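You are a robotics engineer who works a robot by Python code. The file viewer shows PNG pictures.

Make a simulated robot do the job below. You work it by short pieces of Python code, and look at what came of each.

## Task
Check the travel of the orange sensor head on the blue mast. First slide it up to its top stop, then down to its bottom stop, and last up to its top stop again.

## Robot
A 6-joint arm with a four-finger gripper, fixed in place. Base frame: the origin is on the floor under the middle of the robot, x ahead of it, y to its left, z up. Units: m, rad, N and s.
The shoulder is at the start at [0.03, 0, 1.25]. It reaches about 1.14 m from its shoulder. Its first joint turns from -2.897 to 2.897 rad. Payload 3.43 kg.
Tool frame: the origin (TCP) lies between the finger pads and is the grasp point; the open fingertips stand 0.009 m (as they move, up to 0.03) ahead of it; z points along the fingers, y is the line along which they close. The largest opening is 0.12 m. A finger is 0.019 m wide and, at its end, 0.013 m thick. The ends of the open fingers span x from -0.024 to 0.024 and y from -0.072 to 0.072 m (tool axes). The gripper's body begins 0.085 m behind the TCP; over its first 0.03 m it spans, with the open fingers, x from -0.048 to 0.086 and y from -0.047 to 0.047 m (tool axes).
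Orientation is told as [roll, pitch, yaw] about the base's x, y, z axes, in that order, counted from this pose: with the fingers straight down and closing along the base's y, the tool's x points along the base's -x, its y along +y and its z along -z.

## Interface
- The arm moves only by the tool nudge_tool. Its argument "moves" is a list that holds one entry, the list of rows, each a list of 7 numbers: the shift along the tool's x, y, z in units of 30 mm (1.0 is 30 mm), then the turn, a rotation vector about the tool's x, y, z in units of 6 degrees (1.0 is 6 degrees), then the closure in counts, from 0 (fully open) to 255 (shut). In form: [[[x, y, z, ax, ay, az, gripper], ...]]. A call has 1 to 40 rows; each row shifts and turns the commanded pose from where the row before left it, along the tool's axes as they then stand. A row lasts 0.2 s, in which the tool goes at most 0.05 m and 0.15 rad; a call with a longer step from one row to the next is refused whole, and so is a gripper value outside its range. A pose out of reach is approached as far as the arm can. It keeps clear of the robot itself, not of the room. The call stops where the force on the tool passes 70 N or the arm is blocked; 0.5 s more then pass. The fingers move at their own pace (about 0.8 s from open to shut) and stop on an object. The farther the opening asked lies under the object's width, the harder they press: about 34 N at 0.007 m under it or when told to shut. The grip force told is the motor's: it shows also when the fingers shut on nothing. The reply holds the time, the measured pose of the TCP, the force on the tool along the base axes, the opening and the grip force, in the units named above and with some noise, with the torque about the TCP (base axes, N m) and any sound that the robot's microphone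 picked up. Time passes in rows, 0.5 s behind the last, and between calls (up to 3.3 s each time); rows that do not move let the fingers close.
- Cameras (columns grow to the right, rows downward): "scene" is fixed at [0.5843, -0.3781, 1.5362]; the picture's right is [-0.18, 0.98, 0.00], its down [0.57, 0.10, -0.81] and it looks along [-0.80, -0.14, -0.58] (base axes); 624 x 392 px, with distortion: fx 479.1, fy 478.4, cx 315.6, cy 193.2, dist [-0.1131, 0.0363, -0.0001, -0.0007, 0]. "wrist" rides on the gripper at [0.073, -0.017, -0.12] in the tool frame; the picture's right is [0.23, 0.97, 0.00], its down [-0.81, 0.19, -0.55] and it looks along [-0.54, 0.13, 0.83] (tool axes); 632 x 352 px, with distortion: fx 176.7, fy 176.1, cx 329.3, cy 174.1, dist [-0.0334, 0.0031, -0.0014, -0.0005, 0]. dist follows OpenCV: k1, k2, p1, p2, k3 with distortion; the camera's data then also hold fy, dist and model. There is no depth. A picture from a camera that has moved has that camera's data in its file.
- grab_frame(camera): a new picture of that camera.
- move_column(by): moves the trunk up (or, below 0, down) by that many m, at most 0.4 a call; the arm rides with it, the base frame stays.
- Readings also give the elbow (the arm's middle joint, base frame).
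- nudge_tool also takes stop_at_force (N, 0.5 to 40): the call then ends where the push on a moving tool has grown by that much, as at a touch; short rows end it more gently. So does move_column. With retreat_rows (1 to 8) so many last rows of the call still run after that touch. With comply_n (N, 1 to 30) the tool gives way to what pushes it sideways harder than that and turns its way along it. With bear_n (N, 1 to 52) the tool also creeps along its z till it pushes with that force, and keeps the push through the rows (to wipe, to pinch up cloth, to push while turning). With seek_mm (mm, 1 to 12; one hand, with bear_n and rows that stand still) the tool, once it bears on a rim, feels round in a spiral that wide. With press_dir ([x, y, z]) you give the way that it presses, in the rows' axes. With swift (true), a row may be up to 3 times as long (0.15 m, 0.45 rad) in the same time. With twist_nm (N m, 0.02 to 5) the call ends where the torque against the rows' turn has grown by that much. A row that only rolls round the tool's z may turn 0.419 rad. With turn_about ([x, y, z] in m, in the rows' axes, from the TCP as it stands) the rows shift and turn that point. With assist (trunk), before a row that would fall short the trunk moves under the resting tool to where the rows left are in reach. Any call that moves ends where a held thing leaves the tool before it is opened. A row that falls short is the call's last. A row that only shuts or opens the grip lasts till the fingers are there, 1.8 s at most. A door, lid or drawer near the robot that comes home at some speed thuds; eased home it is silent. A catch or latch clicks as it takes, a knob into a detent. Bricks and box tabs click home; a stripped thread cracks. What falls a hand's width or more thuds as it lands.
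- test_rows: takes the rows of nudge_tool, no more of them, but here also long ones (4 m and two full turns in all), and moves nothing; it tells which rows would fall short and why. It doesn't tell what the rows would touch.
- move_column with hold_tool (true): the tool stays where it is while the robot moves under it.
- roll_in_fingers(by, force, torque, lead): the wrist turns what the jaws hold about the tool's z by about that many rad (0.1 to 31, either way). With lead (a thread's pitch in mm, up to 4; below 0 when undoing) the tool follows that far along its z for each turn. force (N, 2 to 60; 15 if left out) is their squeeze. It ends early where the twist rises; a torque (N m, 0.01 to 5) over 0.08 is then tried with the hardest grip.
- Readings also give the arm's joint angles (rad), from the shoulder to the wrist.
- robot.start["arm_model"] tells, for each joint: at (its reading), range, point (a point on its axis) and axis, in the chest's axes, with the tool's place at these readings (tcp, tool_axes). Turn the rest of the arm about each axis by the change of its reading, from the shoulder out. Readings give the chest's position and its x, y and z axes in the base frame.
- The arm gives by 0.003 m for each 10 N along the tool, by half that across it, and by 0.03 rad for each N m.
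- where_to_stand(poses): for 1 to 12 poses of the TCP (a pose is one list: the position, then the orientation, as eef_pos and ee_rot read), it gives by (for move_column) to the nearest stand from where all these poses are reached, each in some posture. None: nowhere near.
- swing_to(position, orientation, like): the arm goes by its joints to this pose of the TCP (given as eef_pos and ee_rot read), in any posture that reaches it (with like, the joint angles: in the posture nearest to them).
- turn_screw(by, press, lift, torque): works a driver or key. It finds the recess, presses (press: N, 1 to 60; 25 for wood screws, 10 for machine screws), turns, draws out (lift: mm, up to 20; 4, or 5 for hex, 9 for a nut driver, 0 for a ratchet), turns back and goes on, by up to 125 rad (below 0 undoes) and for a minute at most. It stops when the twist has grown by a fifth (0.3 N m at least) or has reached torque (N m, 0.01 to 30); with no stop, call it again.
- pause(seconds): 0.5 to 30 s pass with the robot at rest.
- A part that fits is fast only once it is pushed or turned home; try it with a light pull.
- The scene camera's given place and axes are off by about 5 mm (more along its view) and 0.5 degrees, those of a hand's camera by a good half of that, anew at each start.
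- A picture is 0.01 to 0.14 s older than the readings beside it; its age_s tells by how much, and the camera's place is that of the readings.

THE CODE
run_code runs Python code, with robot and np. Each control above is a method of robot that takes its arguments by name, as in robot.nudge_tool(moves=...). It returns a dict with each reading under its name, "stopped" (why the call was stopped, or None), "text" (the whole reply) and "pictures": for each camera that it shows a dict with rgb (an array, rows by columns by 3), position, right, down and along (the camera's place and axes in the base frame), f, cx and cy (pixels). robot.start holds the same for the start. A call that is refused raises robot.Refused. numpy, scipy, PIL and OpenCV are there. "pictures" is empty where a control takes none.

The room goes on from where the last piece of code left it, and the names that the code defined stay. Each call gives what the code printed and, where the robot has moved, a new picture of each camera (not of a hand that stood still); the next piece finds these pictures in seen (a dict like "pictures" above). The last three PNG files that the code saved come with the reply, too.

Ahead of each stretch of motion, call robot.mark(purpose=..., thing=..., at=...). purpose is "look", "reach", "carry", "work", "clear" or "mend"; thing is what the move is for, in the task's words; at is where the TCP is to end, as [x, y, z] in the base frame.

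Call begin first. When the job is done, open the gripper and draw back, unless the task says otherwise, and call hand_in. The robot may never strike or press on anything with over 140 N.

Request:
begin()

```text
The code runs in /workdir/runs/start0.
clock: 0.0
eef_pos: [-0.1288, -0.3861, 1.1848]
ee_rot: [-0.001, -0.002, -0.001]
wrist_force: [0.8, 0.0, -1.0]
wrist_torque: [-0.03, 0.01, -0.01]
gripper_width: 0.1194
grip_force: 0.1
joint angles: [1.963, 0.028, 0.0, 2.232, 0.0, 1.571, -1.963]
elbow: [0.0269, -0.0119, 1.6667]
trunk travel left (down, up): [-0.237, 0.303]
chest position: [-0.0011, -0.001, 1.2497]
chest axes: [[1.0, 0.0, 0.0002], [0.0, 1.0, 0.0008], [-0.0002, -0.0008, 1.0]]
at 0 s; pictures: scene, wrist
```

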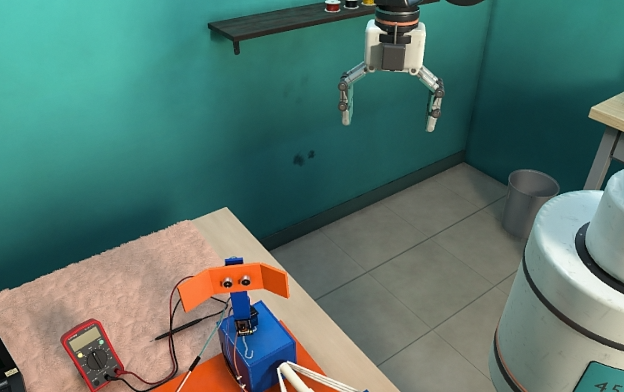

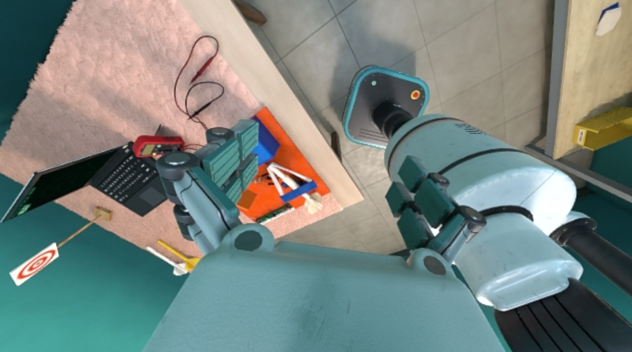

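```python
import cv2
from PIL import Image
print(robot.start.keys())
print(robot.start['arm_model'])
for k,p in robot.start['pictures'].items():
    print(k,{a:b for a,b in p.items() if a!='rgb'})
s=robot.start['pictures']['scene']; w=robot.start['pictures']['wrist']
def crop(p,box,sc,name):
    im=Image.fromarray(p['rgb'] if isinstance(p,dict) else p).crop(box)
    im=im.resize((im.width*sc,im.height*sc),Image.BICUBIC); im.save(name)
crop(s,(160,232,330,392),6,'a.png')
crop(w,(150,80,370,250),5,'b.png')
```

```text
dict_keys(['stopped', 'text', 'clock', 'eef_pos', 'ee_rot', 'wrist_force', 'wrist_torque', 'gripper_width', 'grip_force', 'joint angles', 'elbow', 'trunk travel left (down, up)', 'chest position', 'chest axes', 'pictures', 'arm_model'])
{'at': [1.96332, 0.02862, 0.0, 2.23263, 0.0, 1.5708, -1.96332], 'range': [[-2.86234, 2.86234], [-0.90757, 1.46608], [0.0, 0.0], [0.48869, 2.9147], [-2.86234, 2.86234], [-2.00713, 2.00713], [-3.00197, 3.00197]], 'point': [[0.0302, 0.0008, -0.1743], [0.0303, 0.001, 0.0007], [0.0289, -0.0022, 0.1255], [0.0258, -0.0097, 0.4166], [-0.0901, -0.2898, 0.1808], [-0.1284, -0.3822, 0.1809], [-0.1284, -0.3823, 0.1159]], 'axis': [[-0.0002, -0.0008, -1.0], [0.0, 0.0, 0.0], [0.0, 0.0, 0.0], [0.0, 0.0, 0.0], [-0.3825, -0.924, 0.0008], [0.924, -0.3825, 0.0], [-0.0003, -0.0008, -1.0]], 'slides': [False, False, False, False, False, False, False], 'tcp': [-0.1284, -0.3824, -0.0621], 'tool_axes': [[-1.0, 0.0, 0.0003], [0.0, 1.0, -0.0008], [-0.0003, -0.0008, -1.0]]}
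scene {'position': array([ 0.5843, -0.3781,  1.5362]), 'right': array([-0.1751,  0.9845,  0.    ]), 'down': array([ 0.5747,  0.1022, -0.812 ]), 'along': array([-0.7994, -0.1422, -0.5837]), 'f': 479.1, 'cx': 315.6, 'cy': 193.2, 'fy': 478.4, 'dist': array([-1.131e-01,  3.630e-02, -1.000e-04, -7.000e-04,  0.000e+00]), 'model': 'radial', 'age_s': 0.029}
wrist {'position': array([-0.2021, -0.4016,  1.3052]), 'right': array([-0.2304,  0.973 ,  0.0033]), 'down': array([0.8114, 0.1903, 0.5527]), 'along': array([ 0.5372,  0.13  , -0.8334]), 'f': 176.7, 'cx': 329.3, 'cy': 174.1, 'fy': 176.1, 'dist': array([-0.0334,  0.0031, -0.0014, -0.0005,  0.    ]), 'model': 'radial', 'age_s': 0.034}
at 0 s; pictures: a.png, b.png
```

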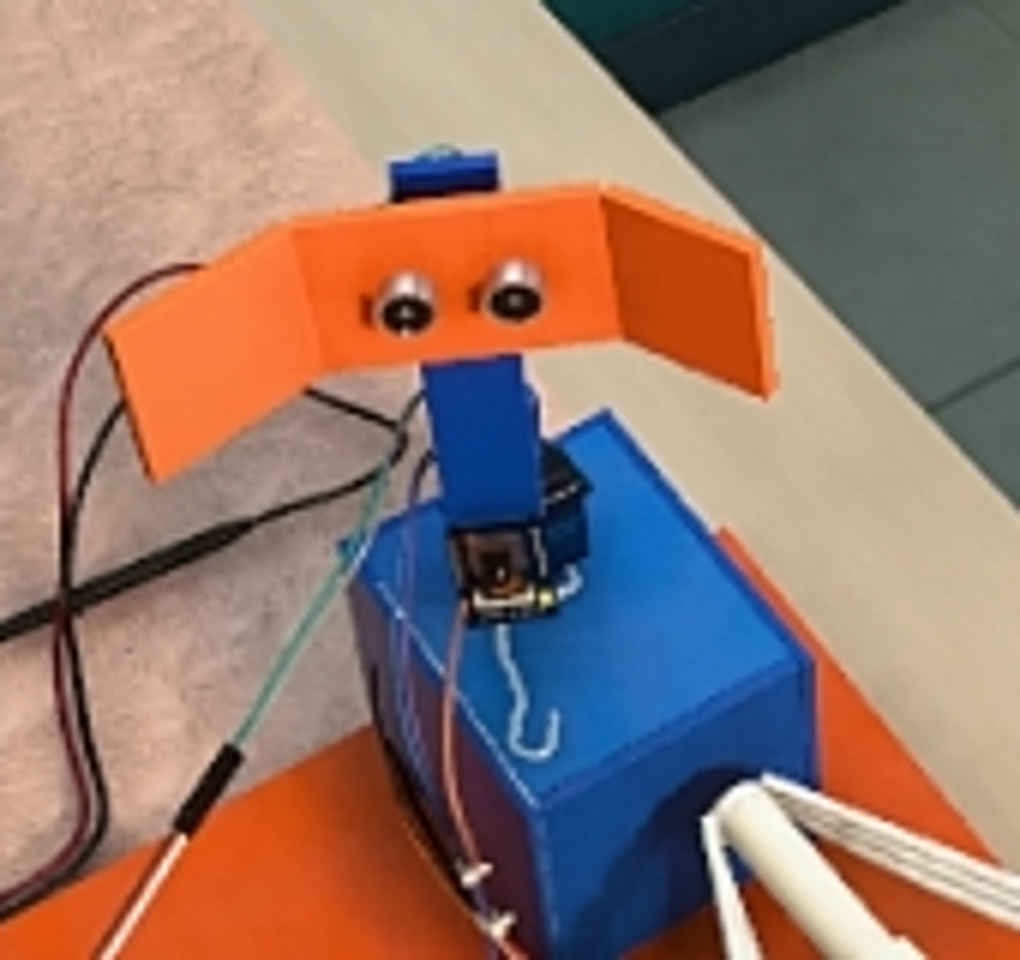

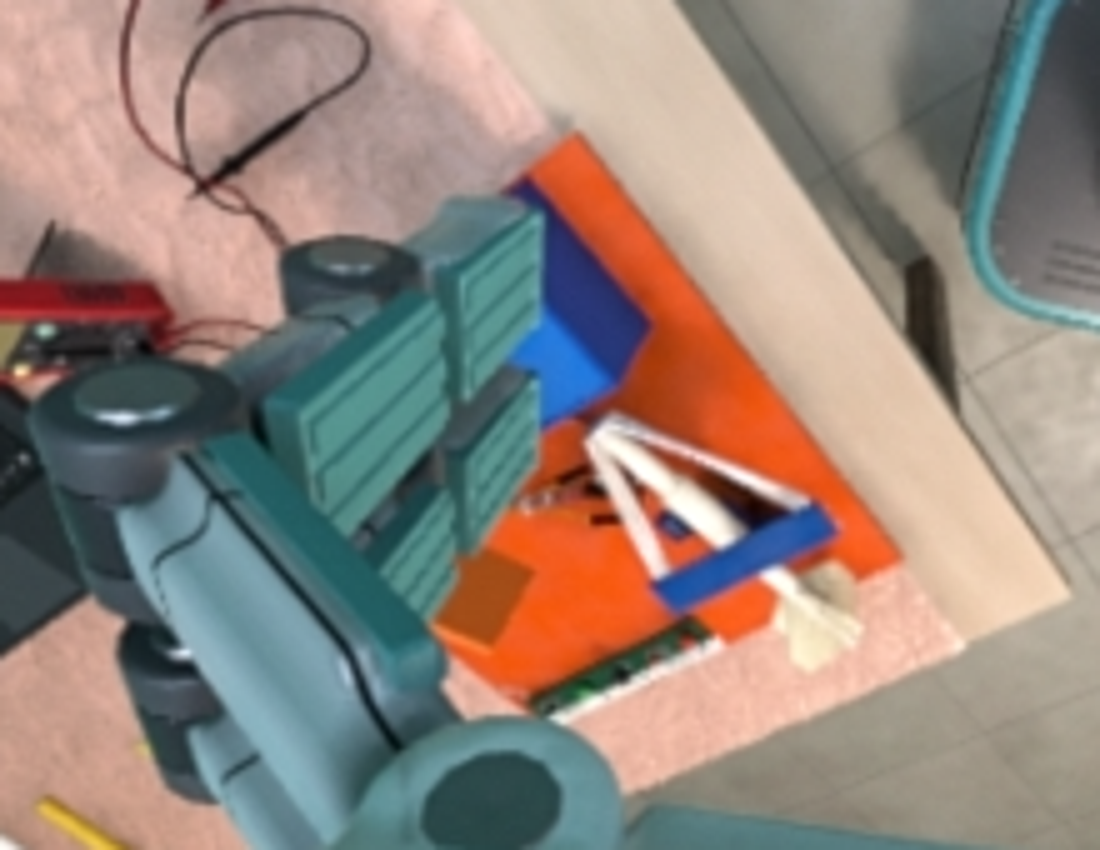

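```python
def K(p): return np.array([[p['f'],0,p['cx']],[0,p['fy'],p['cy']],[0,0,1.]])
def Rm(p): return np.array([p['right'],p['down'],p['along']])
def ray(p,uv):
    n=cv2.undistortPoints(np.array([[uv]],float),K(p),np.array(p['dist']))[0,0]
    d=Rm(p).T@np.array([n[0],n[1],1]); return np.array(p['position']),d/np.linalg.norm(d)
def proj(p,X):
    X=np.atleast_2d(X).astype(float); c=(X-p['position'])@Rm(p).T
    return cv2.projectPoints(c,np.zeros(3),np.zeros(3),K(p),np.array(p['dist']))[0][:,0]
def tri(*obs):
    A=np.zeros((3,3));b=np.zeros(3)
    for p,uv in obs:
        o,d=ray(p,uv);M=np.eye(3)-np.outer(d,d);A+=M;b+=M@o
    X=np.linalg.solve(A,b)
    return X.round(4),[(proj(p,X)[0]-uv).round(1) for p,uv in obs]
def onz(p,uv,z):
    o,d=ray(p,uv);return (o+d*(z-o[2])/d[2]).round(4)
def avg(cam,n=8):
    fr=[robot.grab_frame(camera=cam)['pictures'][cam] for i in range(n)]
    p=dict(fr[-1]);p['rgb']=np.mean([f['rgb'].astype(float) for f in fr],0).round().astype(np.uint8);return p
s0=avg('scene');w0=avg('wrist')
S=lambda x,y:(160+(x+.5)/6-.5,232+(y+.5)/6-.5)
W=lambda x,y:(150+(x+.5)/5-.5,80+(y+.5)/5-.5)
print('plate corner',tri((s,S(724,527)),(w,W(579,131))))
print('rod tip',tri((s,S(735,795)),(w,W(603,430))))
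print('box corner',tri((s,S(812,655)),(w,W(618,385))))
for a in [(757,238),(775,395)]:
  for b in [(532,572),(492,648),(435,625),(488,550)]:
    print(a,b,tri((s,S(*a)),(w,W(*b))))
crop(s0,(170,240,300,350),8,'a.png')
crop(w0,(200,150,290,230),11,'b.png')
crop(w0,(0,0,632,352),2,'c.png')
```

```text
plate corner (array([-0.0404, -0.5621,  0.7471]), [array([0.7, 0.3]), array([-0.6, -0.1])])
rod tip (array([ 0.1174, -0.5176,  0.8272]), [array([1. , 0.3]), array([-0.6, -0.1])])
box corner (array([ 0.0749, -0.5055,  0.8402]), [array([-0.,  0.]), array([ 0., -0.])])
(757, 238) (532, 572) (array([ 0.0771, -0.5071,  1.0102]), [array([4.9, 1.8]), array([-3.9, -0.1])])
(757, 238) (492, 648) (array([ 0.0993, -0.508 ,  1.0353]), [array([0.5, 0.2]), array([-0.4,  0. ])])
(757, 238) (435, 625) (array([ 0.0915, -0.5203,  1.0322]), [array([-6.4, -3. ]), array([ 5.5, -0. ])])
(757, 238) (488, 550) (array([ 0.0704, -0.5176,  1.0063]), [array([-0.7, -0.3]), array([0.6, 0. ])])
(775, 395) (532, 572) (array([ 0.1013, -0.5068,  0.9823]), [array([-0.7, -0.2]), array([0.5, 0. ])])
(775, 395) (492, 648) (array([ 0.124 , -0.5076,  1.0111]), [array([-5.4, -2.2]), array([4., 0.])])
(775, 395) (435, 625) (array([ 0.1158, -0.5207,  1.008 ]), [array([-12.7,  -6. ]), array([10. ,  0.2])])
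(775, 395) (488, 550) (array([ 0.0943, -0.5179,  0.9782]), [array([-6.7, -2.8]), array([5.1, 0.3])])
at 0 s; pictures: a.png, b.png, c.png
```

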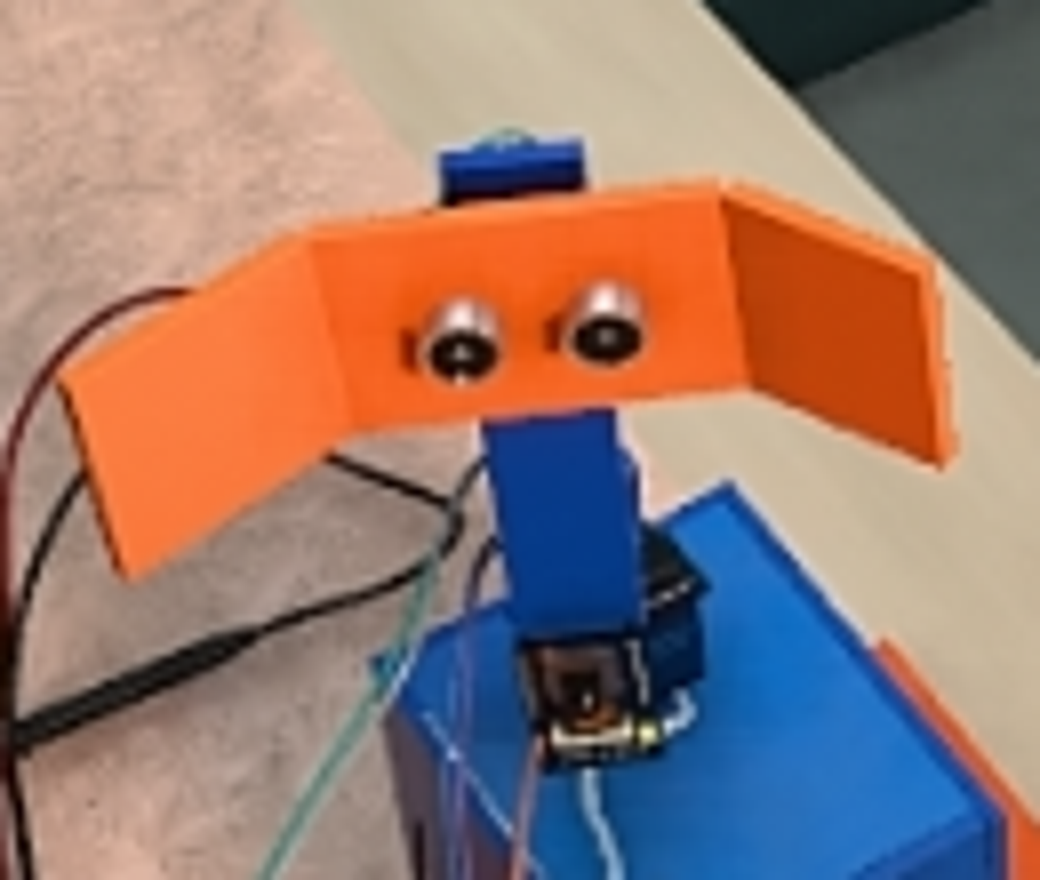

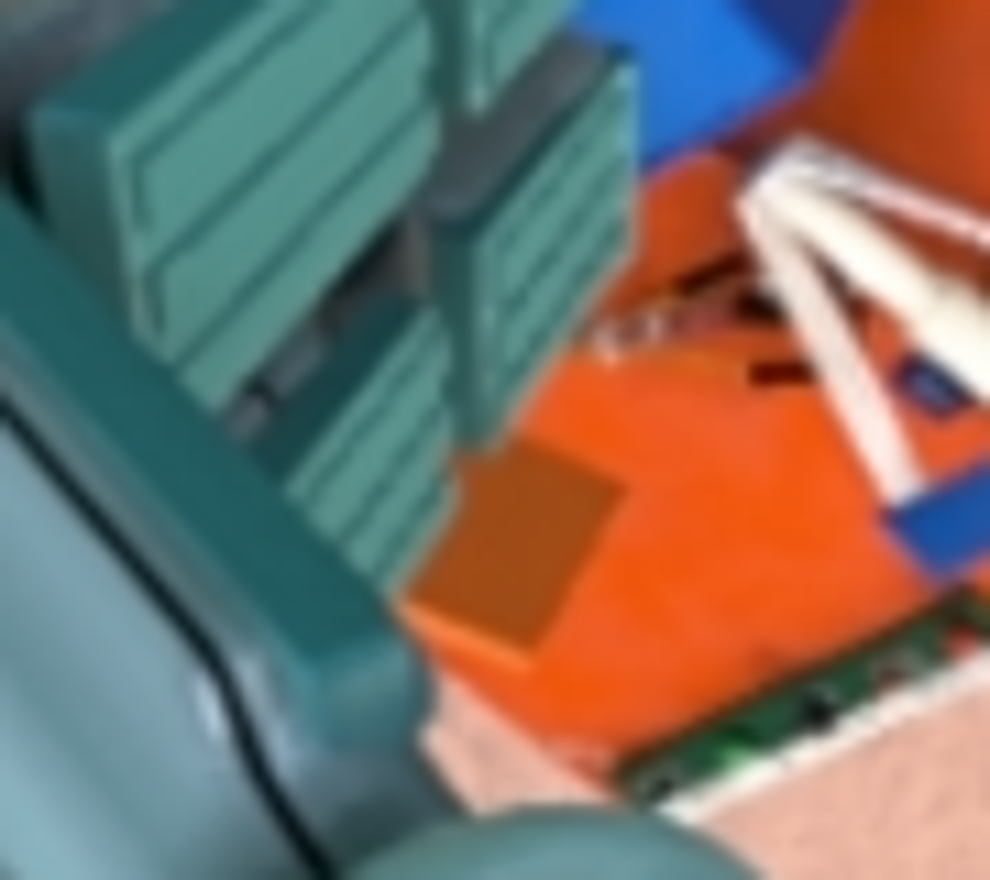

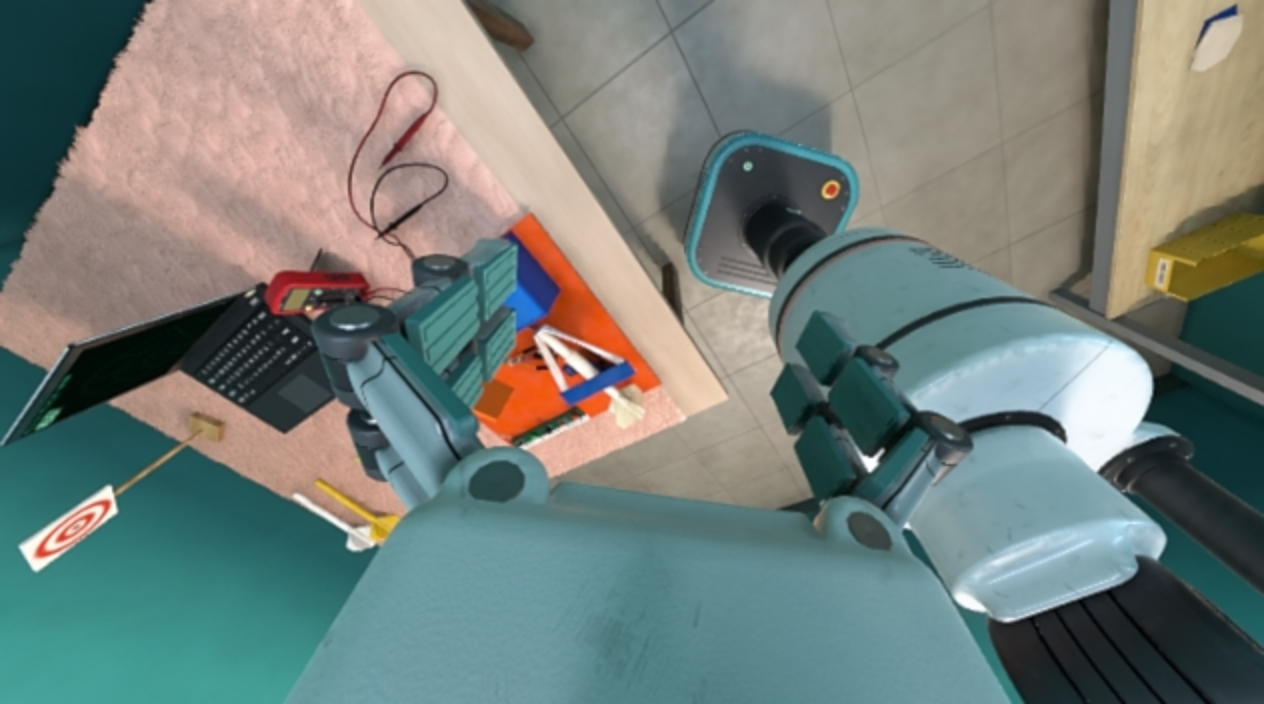

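```python
S2=lambda x,y:(170+(x+.5)/8-.5,240+(y+.5)/8-.5)
for n,a in dict(Ltip=(62,375),Lb=(310,237),Lb_back=(303,228),Rb=(722,196),Rb_back=(725,180),Rtip=(918,277),Rtip_back=(937,263)).items(): print(n,onz(s,S2(*a),1.035))
for n,a in dict(Ltip=(128,583),Lb=(352,432),Rb=(748,388),Rtip=(942,468)).items(): print(n,onz(s,S2(*a),0.982))
for z in [1.0,1.02,1.04,1.05,1.06,1.07]:
    print(z,[onz(s,S2(*a),z) for a in [(440,155),(583,140),(442,172),(585,157)]])
for z in [0.88,0.9,0.92,0.94]:
    print(z,[onz(s,S2(*a),z) for a in [(515,635),(640,622)]])
for a in [(730,482),(1003,822),(385,665)]: print(onz(s,S2(*a),0.84))
crop(s0,(215,250,255,300),20,'a.png')
crop(s0,(320,0,460,140),6,'b.png')
```

```text
Ltip [ 0.1568 -0.6542  1.035 ]
Lb [ 0.1153 -0.6225  1.035 ]
Lb_back [ 0.1133 -0.6246  1.035 ]
Rb [ 0.0909 -0.5503  1.035 ]
Rb_back [ 0.0867 -0.5509  1.035 ]
Rtip [ 0.1049 -0.5096  1.035 ]
Rtip_back [ 0.1008 -0.507   1.035 ]
Ltip [ 0.1589 -0.6502  0.982 ]
Lb [ 0.115  -0.6217  0.982 ]
Rb [ 0.0897 -0.5493  0.982 ]
Rtip [ 0.1031 -0.5075  0.982 ]
1.0 [array([ 0.0554, -0.6217,  1.    ]), array([ 0.0459, -0.5945,  1.    ]), array([ 0.06  , -0.6197,  1.    ]), array([ 0.0506, -0.5926,  1.    ])]
1.02 [array([ 0.0751, -0.6126,  1.02  ]), array([ 0.0659, -0.5864,  1.02  ]), array([ 0.0796, -0.6107,  1.02  ]), array([ 0.0705, -0.5846,  1.02  ])]
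1.04 [array([ 0.0948, -0.6036,  1.04  ]), array([ 0.086 , -0.5783,  1.04  ]), array([ 0.0992, -0.6017,  1.04  ]), array([ 0.0904, -0.5766,  1.04  ])]
1.05 [array([ 0.1047, -0.599 ,  1.05  ]), array([ 0.0961, -0.5743,  1.05  ]), array([ 0.1089, -0.5972,  1.05  ]), array([ 0.1003, -0.5726,  1.05  ])]
1.06 [array([ 0.1146, -0.5945,  1.06  ]), array([ 0.1061, -0.5703,  1.06  ]), array([ 0.1187, -0.5927,  1.06  ]), array([ 0.1103, -0.5686,  1.06  ])]
1.07 [array([ 0.1244, -0.5899,  1.07  ]), array([ 0.1161, -0.5662,  1.07  ]), array([ 0.1285, -0.5882,  1.07  ]), array([ 0.1203, -0.5646,  1.07  ])]
0.88 [array([ 0.0782, -0.6117,  0.88  ]), array([ 0.0697, -0.586 ,  0.88  ])]
0.9 [array([ 0.0937, -0.6046,  0.9   ]), array([ 0.0854, -0.5797,  0.9   ])]
0.92 [array([ 0.1091, -0.5975,  0.92  ]), array([ 0.1011, -0.5734,  0.92  ])]
0.94 [array([ 0.1245, -0.5904,  0.94  ]), array([ 0.1168, -0.567 ,  0.94  ])]
[-0.0068 -0.5895  0.84  ]
[ 0.078  -0.5048  0.84  ]
[ 0.0614 -0.6526  0.84  ]
at 0 s; pictures: a.png, b.png
```

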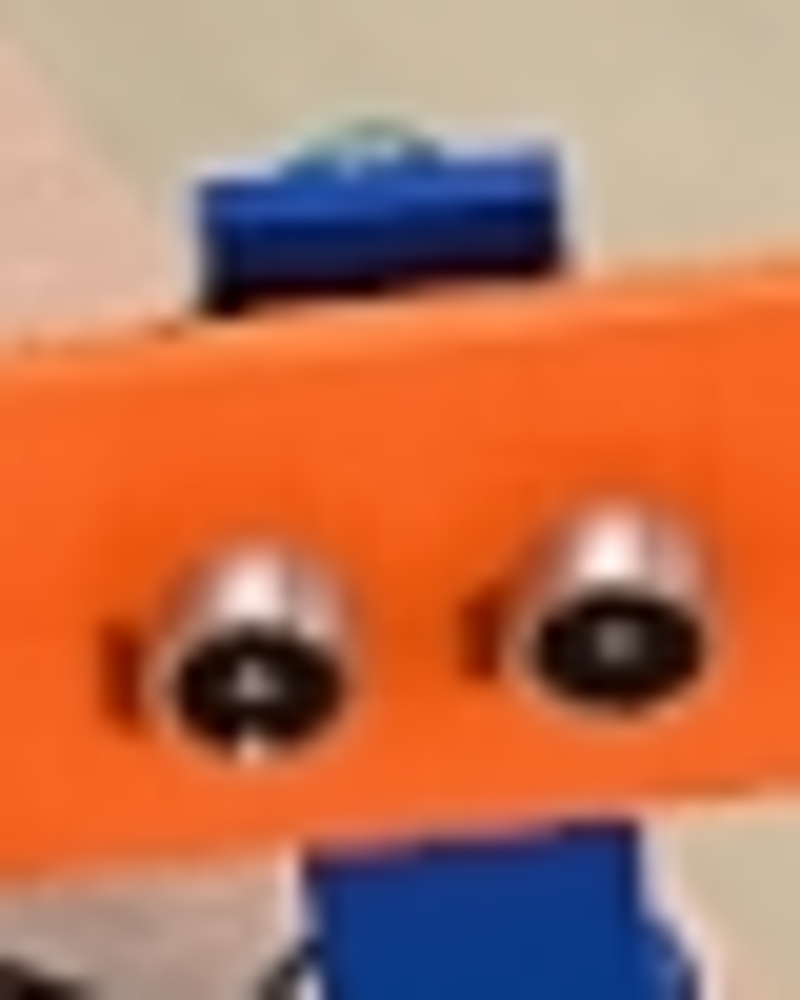

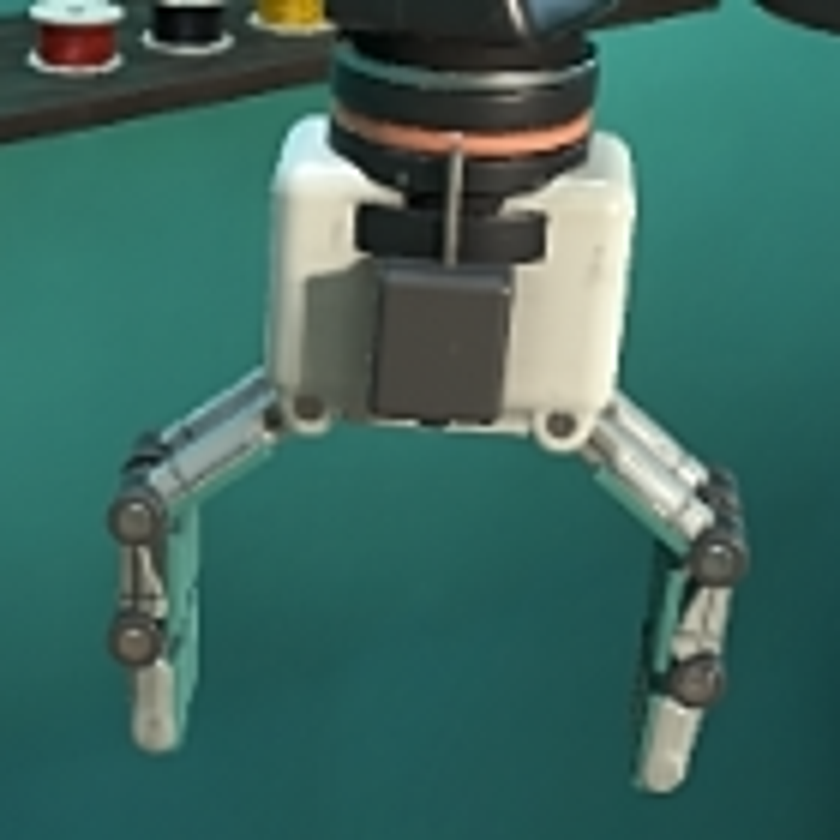

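```python
from scipy.spatial.transform import Rotation as Ro
R0=np.diag([-1.,1,-1])
def Rt(rpy): return Ro.from_euler('xyz',rpy).as_matrix()@R0
def path_rows(p0,Ra,p1,Rb,g0,g1,n,ease=True):
    rv=Ro.from_matrix(Ra.T@Rb).as_rotvec(); rows=[]; pp=np.array(p0,float);Rp=Ra
    for i in range(1,n+1):
        t=i/n; u=(1-np.cos(np.pi*t))/2 if ease else t
        p=np.array(p0)+(np.array(p1)-np.array(p0))*u; R=Ra@Ro.from_rotvec(rv*u).as_matrix()
        rows.append([*(Rp.T@(p-pp)/0.03),*(Ro.from_matrix(Rp.T@R).as_rotvec()/np.radians(6)),round(g0+(g1-g0)*u)])
        pp,Rp=p,R
    return [[float(x) for x in r] for r in rows]
st=robot.start
P1=np.array([0.097,-0.525,1.10]); yaw=np.radians(-108.5); R1=Rt([0,0,yaw])
rows=path_rows(st['eef_pos'],Rt(st['ee_rot']),P1,R1,0,130,22)
t=robot.test_rows(moves=[rows]); print(t['text'])
print(robot.where_to_stand(poses=[[0.097,-0.525,z,0,0,yaw] for z in (1.12,1.03,0.95)])['text'])
```

```text
every row is in reach
by: 0.0
at 0 s; pictures: scene, wrist
```

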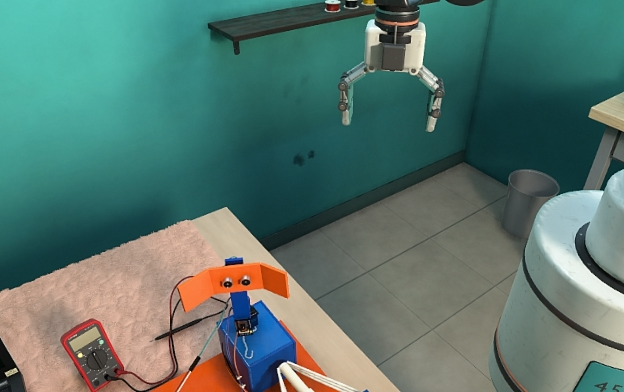

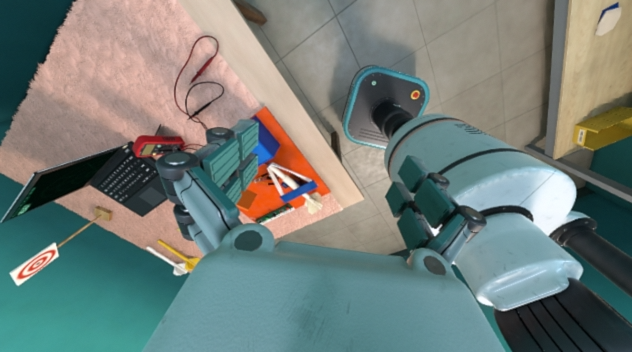

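```python
robot.mark(purpose='reach',thing='orange sensor head',at=P1.tolist())
r=robot.nudge_tool(moves=[rows]); print(r['text'])
s1=avg('scene',4);w1=avg('wrist',4)
crop(w1,(230,90,430,270),5,'a.png')
crop(s1,(160,130,360,350),5,'b.png')
```

```text
clock: 5.5
eef_pos: [0.0974, -0.5225, 1.1021]
ee_rot: [-0.005, -0.001, -1.889]
wrist_force: [0.3, 0.5, 0.2]
wrist_torque: [0.02, 0.01, -0.02]
gripper_width: 0.0591
grip_force: 0.0
joint angles: [1.44, 0.41, 0.0, 2.405, -0.005, 1.571, 0.447]
elbow: [0.0544, -0.1649, 1.6328]
joints allow a turn about the tool's z of: [2.443, -3.316]
trunk travel left (down, up): [-0.237, 0.303]
chest position: [0.0013, -0.0022, 1.249]
chest axes: [[1.0, 0.0, -0.0006], [0.0, 1.0, 0.0017], [0.0006, -0.0017, 1.0]]
at 6 s; pictures: scene, wrist, a.png, b.png
```

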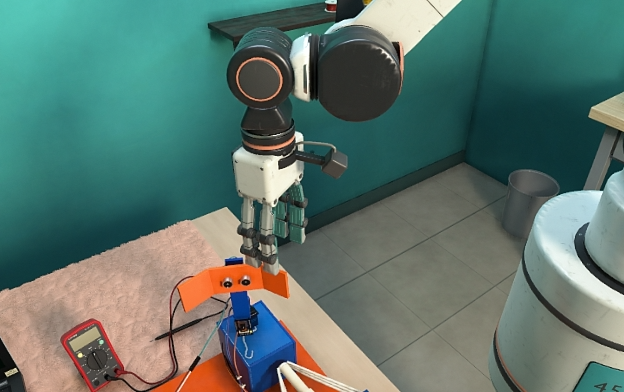

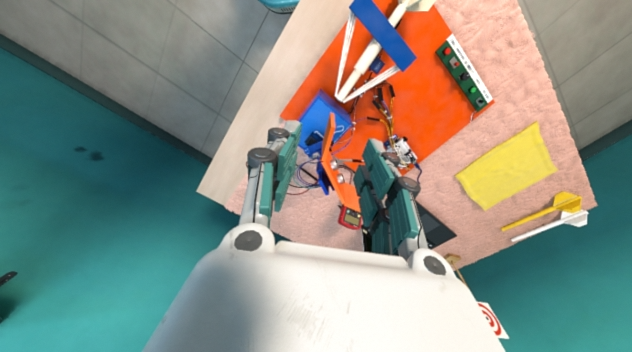

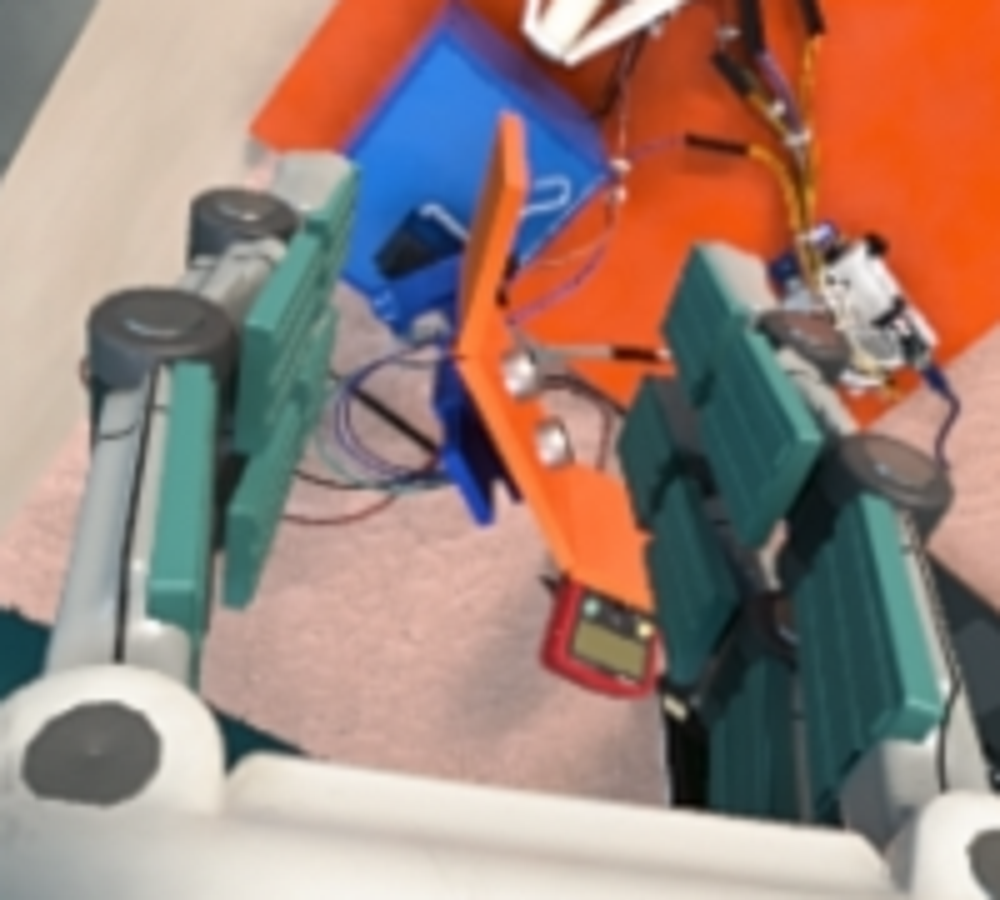

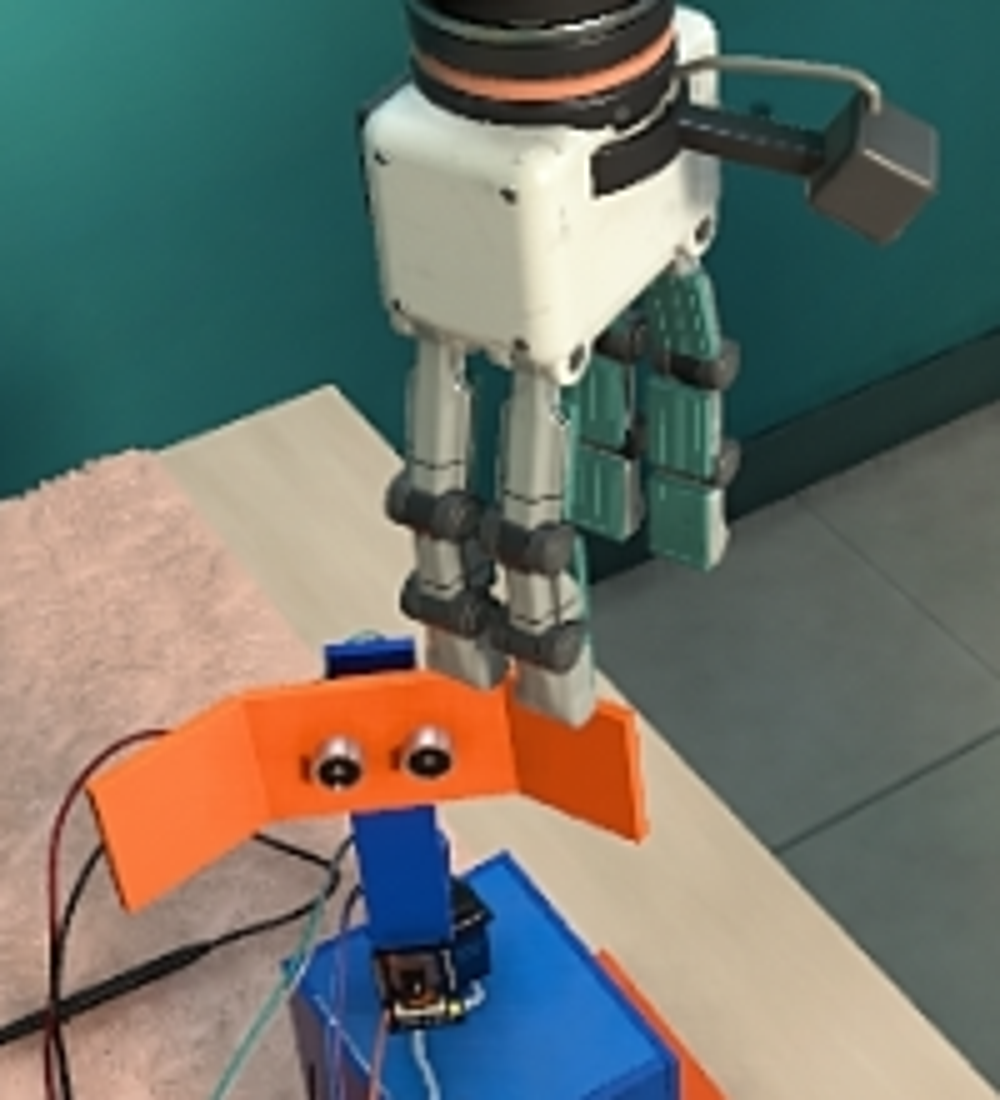

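```python
crop(w1,(305,105,365,215),10,'a.png')
W1=lambda x,y:(230+(x+.5)/5-.5,90+(y+.5)/5-.5)
W0=lambda x,y:(200+(x+.5)/11-.5,150+(y+.5)/11-.5)
Rc=Rt(r['ee_rot']);pc=np.array(r['eef_pos'])
for n,obs in dict(tip=[(s0,S2(927,270)),(w1,W1(517,185))],tip3=[(s0,S2(927,270)),(w1,W1(517,185)),(w0,W0(530,660))],tipb=[(s0,S2(950,462)),(w1,W1(511,114))],root=[(s0,S2(723,188)),(w1,W1(465,355))],root2=[(s0,S2(306,232)),(w1,W1(565,565))],mastR=[(s0,S2(584,148)),(w1,W1(450,455))],mastL=[(s0,S2(441,163)),(w1,W1(485,522))]).items():
    X,e=tri(*obs);print(n,X,e,'tool',(Rc.T@(X-pc)).round(4))
for a in [(517,185),(465,355),(565,565)]:
    X=onz(w1,W1(*a),1.035);print(X,(Rc.T@(X-pc)).round(4))
# finger tip check
for y in (-.0295,.0295):
  for x in (.024,-.024):
    X=pc+Rc@np.array([x,y,.026]); print(x,y,(proj(w1,X)[0]-[230,90]+.5)*5,(proj(s1,X)[0]-[160,130]+.5)*5)
print({a:b for a,b in w1.items() if a!='rgb'})
```

```text
tip [ 0.1028 -0.5095  1.0353] [array([-0.8, -0.3]), array([-0. , -1.1])] tool [0.0141 0.0014 0.0668]
tip3 [ 0.1023 -0.5093  1.0342] [array([-0.5,  0. ]), array([-0.5, -1.6]), array([-0.5,  0.2])] tool [0.0141 0.0009 0.0679]
tipb [ 0.1019 -0.5075  0.9831] [array([-0.8, -0.3]), array([-0.1, -1.1])] tool [0.0158 0.0002 0.119 ]
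root [ 0.087  -0.5519  1.0337] [array([-0.4, -0.3]), array([ 0.1, -0.6])] tool [-0.0311 -0.0003  0.0684]
root2 [ 0.1086 -0.627   1.0296] [array([-0.3, -0.3]), array([ 0.1, -0.4])] tool [-0.0957  0.0437  0.0724]
mastR [ 0.0801 -0.5815  1.033 ] [array([-0.6, -0.5]), array([ 0.2, -0.9])] tool [-0.0614  0.0024  0.0692]
mastL [ 0.0868 -0.6078  1.0305] [array([-0.3, -0.4]), array([ 0.1, -0.5])] tool [-0.0843  0.017   0.0716]
[ 0.1027 -0.5109  1.035 ] [0.0127 0.0017 0.0671]
[ 0.087 -0.552  1.035] [-0.0312 -0.0003  0.0671]
[ 0.1083 -0.6228  1.035 ] [-0.0918  0.0421  0.067 ]
0.024 -0.0295 [356.76073715 159.68882699] [705.09611258 561.9441353 ]
-0.024 -0.0295 [320.99377219 396.85268473] [564.46036534 510.61487749]
0.024 0.0295 [691.18081926 237.28733002] [597.26278223 689.57827479]
-0.024 0.0295 [609.50190868 453.48549975] [451.18910267 631.4482575 ]
{'position': array([ 0.1048, -0.4481,  1.2228]), 'right': array([ 0.9965, -0.0842, -0.0046]), 'down': array([-0.0676, -0.8303,  0.5532]), 'along': array([-0.0504, -0.5509, -0.8331]), 'f': 176.7, 'cx': 329.3, 'cy': 174.1, 'fy': 176.1, 'dist': array([-0.0334,  0.0031, -0.0014, -0.0005,  0.    ]), 'model': 'radial', 'age_s': 0.036}
at 6 s; pictures: a.png
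```

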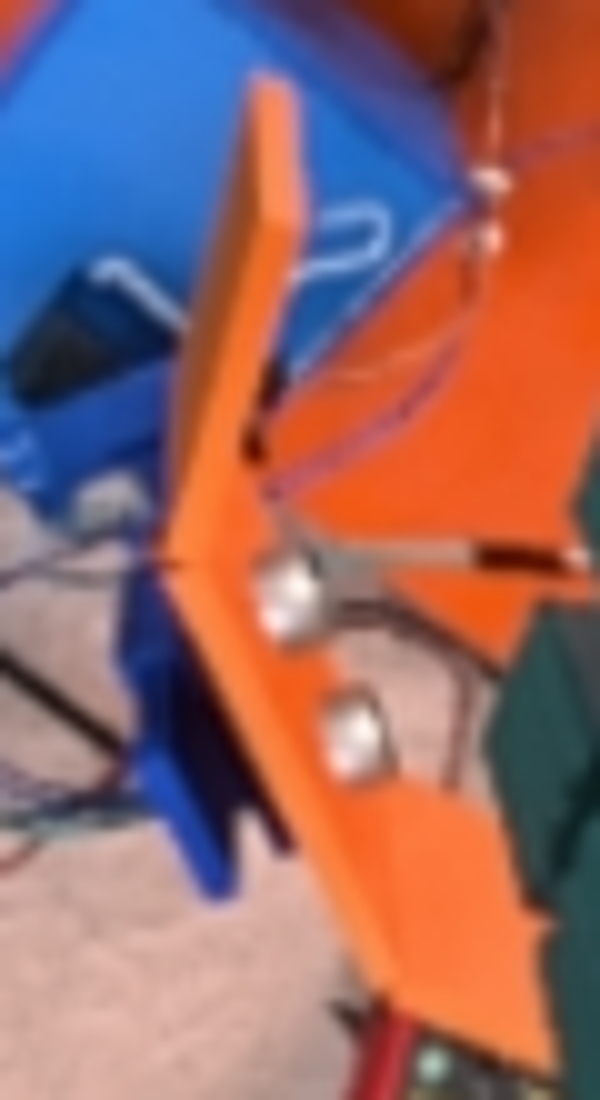

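```python
P2=pc+Rc@np.array([-0.004,0.0006,0.072]); R2=Rt([0,0,r['ee_rot'][2]-np.radians(2.2)])
robot.mark(purpose='reach',thing='orange sensor head',at=P2.round(4).tolist())
rows=path_rows(pc,Rc,P2,R2,130,195,10)
r2=robot.nudge_tool(moves=[rows]); print(r2['text'])
s2=avg('scene',4);w2=avg('wrist',4)
crop(w2,(240,90,440,290),5,'a.png')
crop(s2,(160,170,340,350),5,'b.png')
```

```text
clock: 8.0
eef_pos: [0.0962, -0.5257, 1.0297]
ee_rot: [0.008, 0.002, -1.935]
wrist_force: [0.2, 0.2, -0.2]
wrist_torque: [0.01, 0.0, 0.0]
gripper_width: 0.0281
grip_force: 0.0
joint angles: [1.45, 0.567, 0.0, 2.585, 0.007, 1.567, 0.483]
elbow: [0.0566, -0.2204, 1.6013]
joints allow a turn about the tool's z of: [2.443, -3.491]
trunk travel left (down, up): [-0.237, 0.303]
chest position: [0.0014, -0.0026, 1.249]
chest axes: [[1.0, 0.0, -0.0007], [0.0, 1.0, 0.002], [0.0007, -0.002, 1.0]]
at 8 s; pictures: scene, wrist, a.png, b.png
```

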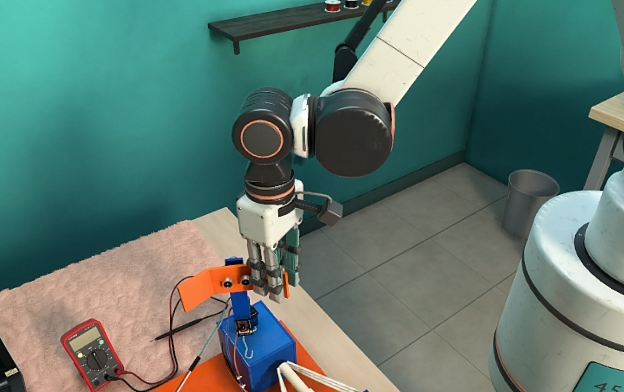

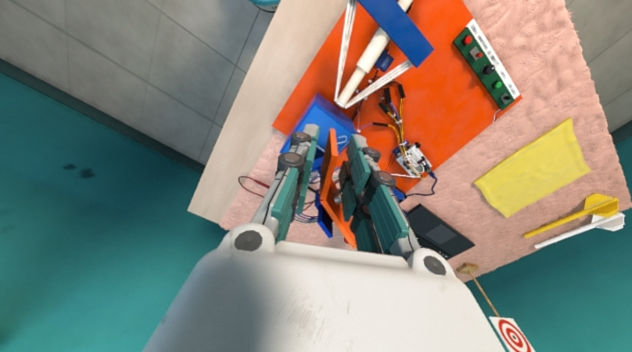

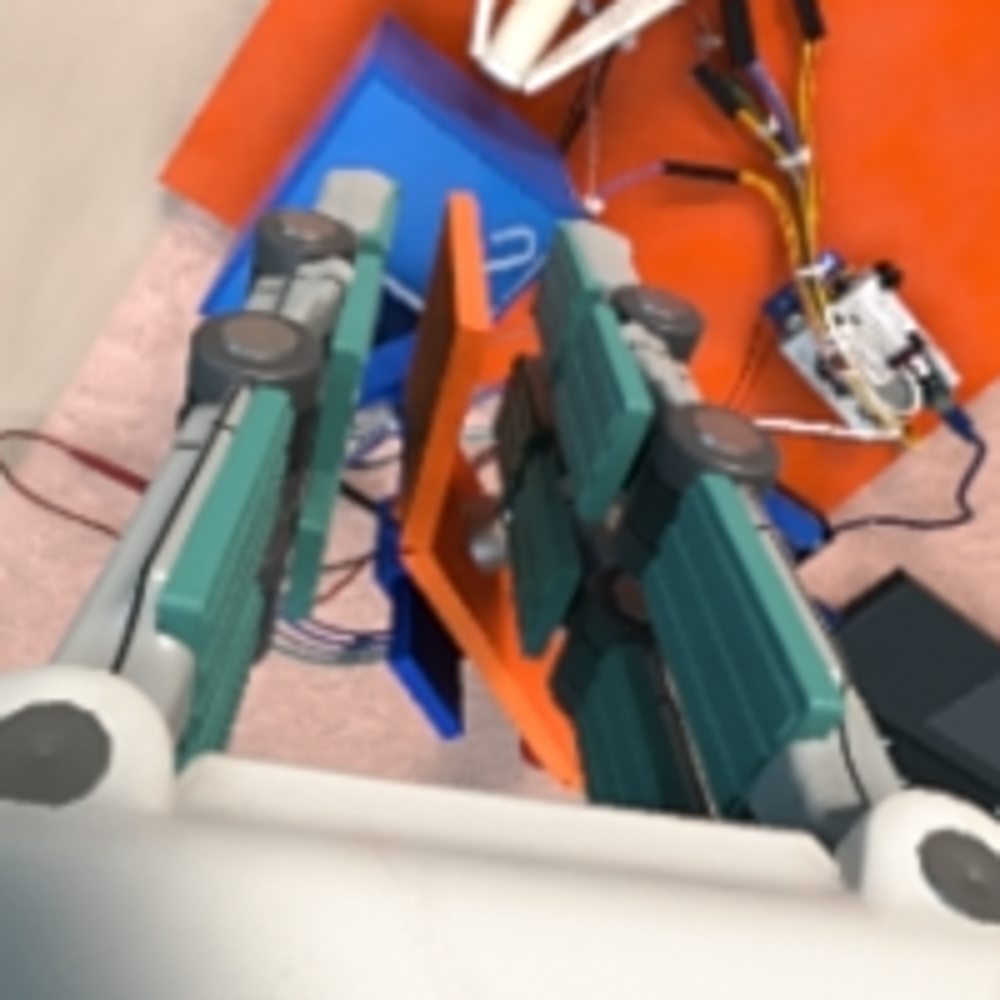

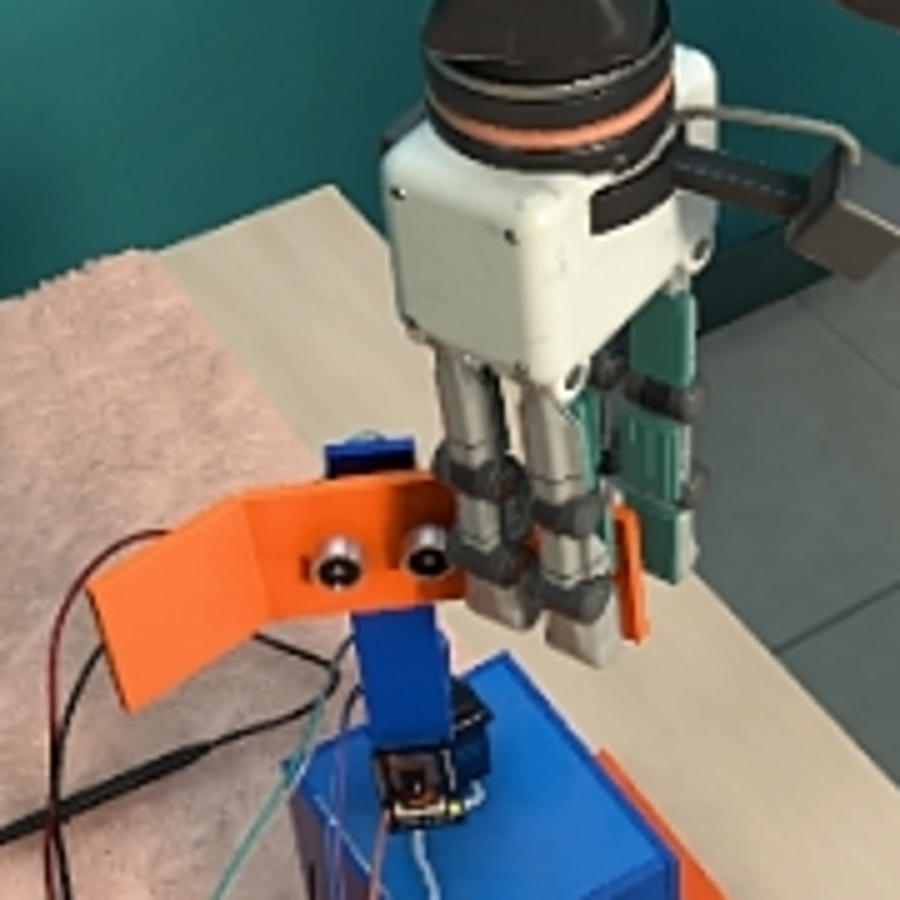

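```python
W2=lambda x,y:(240+(x+.5)/5-.5,90+(y+.5)/5-.5)
Rc2=Rt(r2['ee_rot']);pc2=np.array(r2['eef_pos'])
for n,a,z in [('tip',(473,326),1.034),('root',(416,550),1.034),('tipb',(463,193),0.983),('Lf',(399,185),1.0297-.027),('Rf',(559,222),1.0297-.027),('Lm',(361,350),1.0297+.021),('Rm',(628,403),1.0297+.021),('Lm2',(310,595),1.0297+.021),('Rm2',(528,648),1.0297+.021)]:
    X=onz(w2,W2(*a),z);print(n,X,(Rc2.T@(X-pc2)).round(4))
```

```text
tip [ 0.101  -0.5109  1.034 ] [ 0.0155 -0.0008 -0.0043]
root [ 0.0862 -0.553   1.034 ] [-0.0291  0.0004 -0.0044]
tipb [ 0.1009 -0.5083  0.983 ] [ 0.0178 -0.0022  0.0467]
Lf [ 0.0907 -0.4987  1.0027] [ 0.0232 -0.015   0.0269]
Rf [ 0.1172 -0.5089  1.0027] [0.0231 0.0134 0.0272]
Lm [ 0.0869 -0.5038  1.0507] [ 0.0172 -0.0163 -0.0211]
Rm [ 0.1206 -0.5164  1.0507] [ 0.0174  0.0197 -0.0208]
Lm2 [ 0.0712 -0.5454  1.0507] [-0.0273 -0.0162 -0.0212]
Rm2 [ 0.1037 -0.5619  1.0507] [-0.0311  0.0201 -0.0209]
at 8 s; pictures: none, as the robot has not moved
```

```python
robot.mark(purpose='reach',thing='orange sensor head',at=pc2.round(4).tolist())
r3=robot.nudge_tool(moves=[[[0,0,0,0,0,0,g] for g in (215,235,255,255,255)]]); print(r3['text'])
s3=avg('scene',4);w3=avg('wrist',4)
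crop(w3,(240,90,440,290),5,'a.png')
crop(s3,(160,170,340,350),5,'b.png')
```

```text
clock: 9.9
eef_pos: [0.0969, -0.5202, 1.0313]
ee_rot: [0.003, 0.031, -1.933]
wrist_force: [0.1, -2.8, -1.3]
mean force: [-0.49, 0.54, 0.77]
wrist_torque: [-0.06, -0.03, 0.1]
gripper_width: 0.0056
grip_force: 32.8
joint angles: [1.452, 0.567, 0.0, 2.58, 0.019, 1.595, 0.482]
elbow: [0.0566, -0.2204, 1.6013]
joints allow a turn about the tool's z of: [2.443, -3.491]
trunk travel left (down, up): [-0.237, 0.303]
chest position: [0.0008, -0.0026, 1.2487]
chest axes: [[1.0, 0.0, -0.0006], [0.0, 1.0, 0.0021], [0.0006, -0.0021, 1.0]]
stops so far: 1, the hardest at 102 N
stopped in row 5: the force on the tool passed its limit at 102 N (the readings are from after the stop); the commanded pose is now the measured one
at 10 s; hardest force stop 102 N; pictures: scene, wrist, a.png, b.png
```

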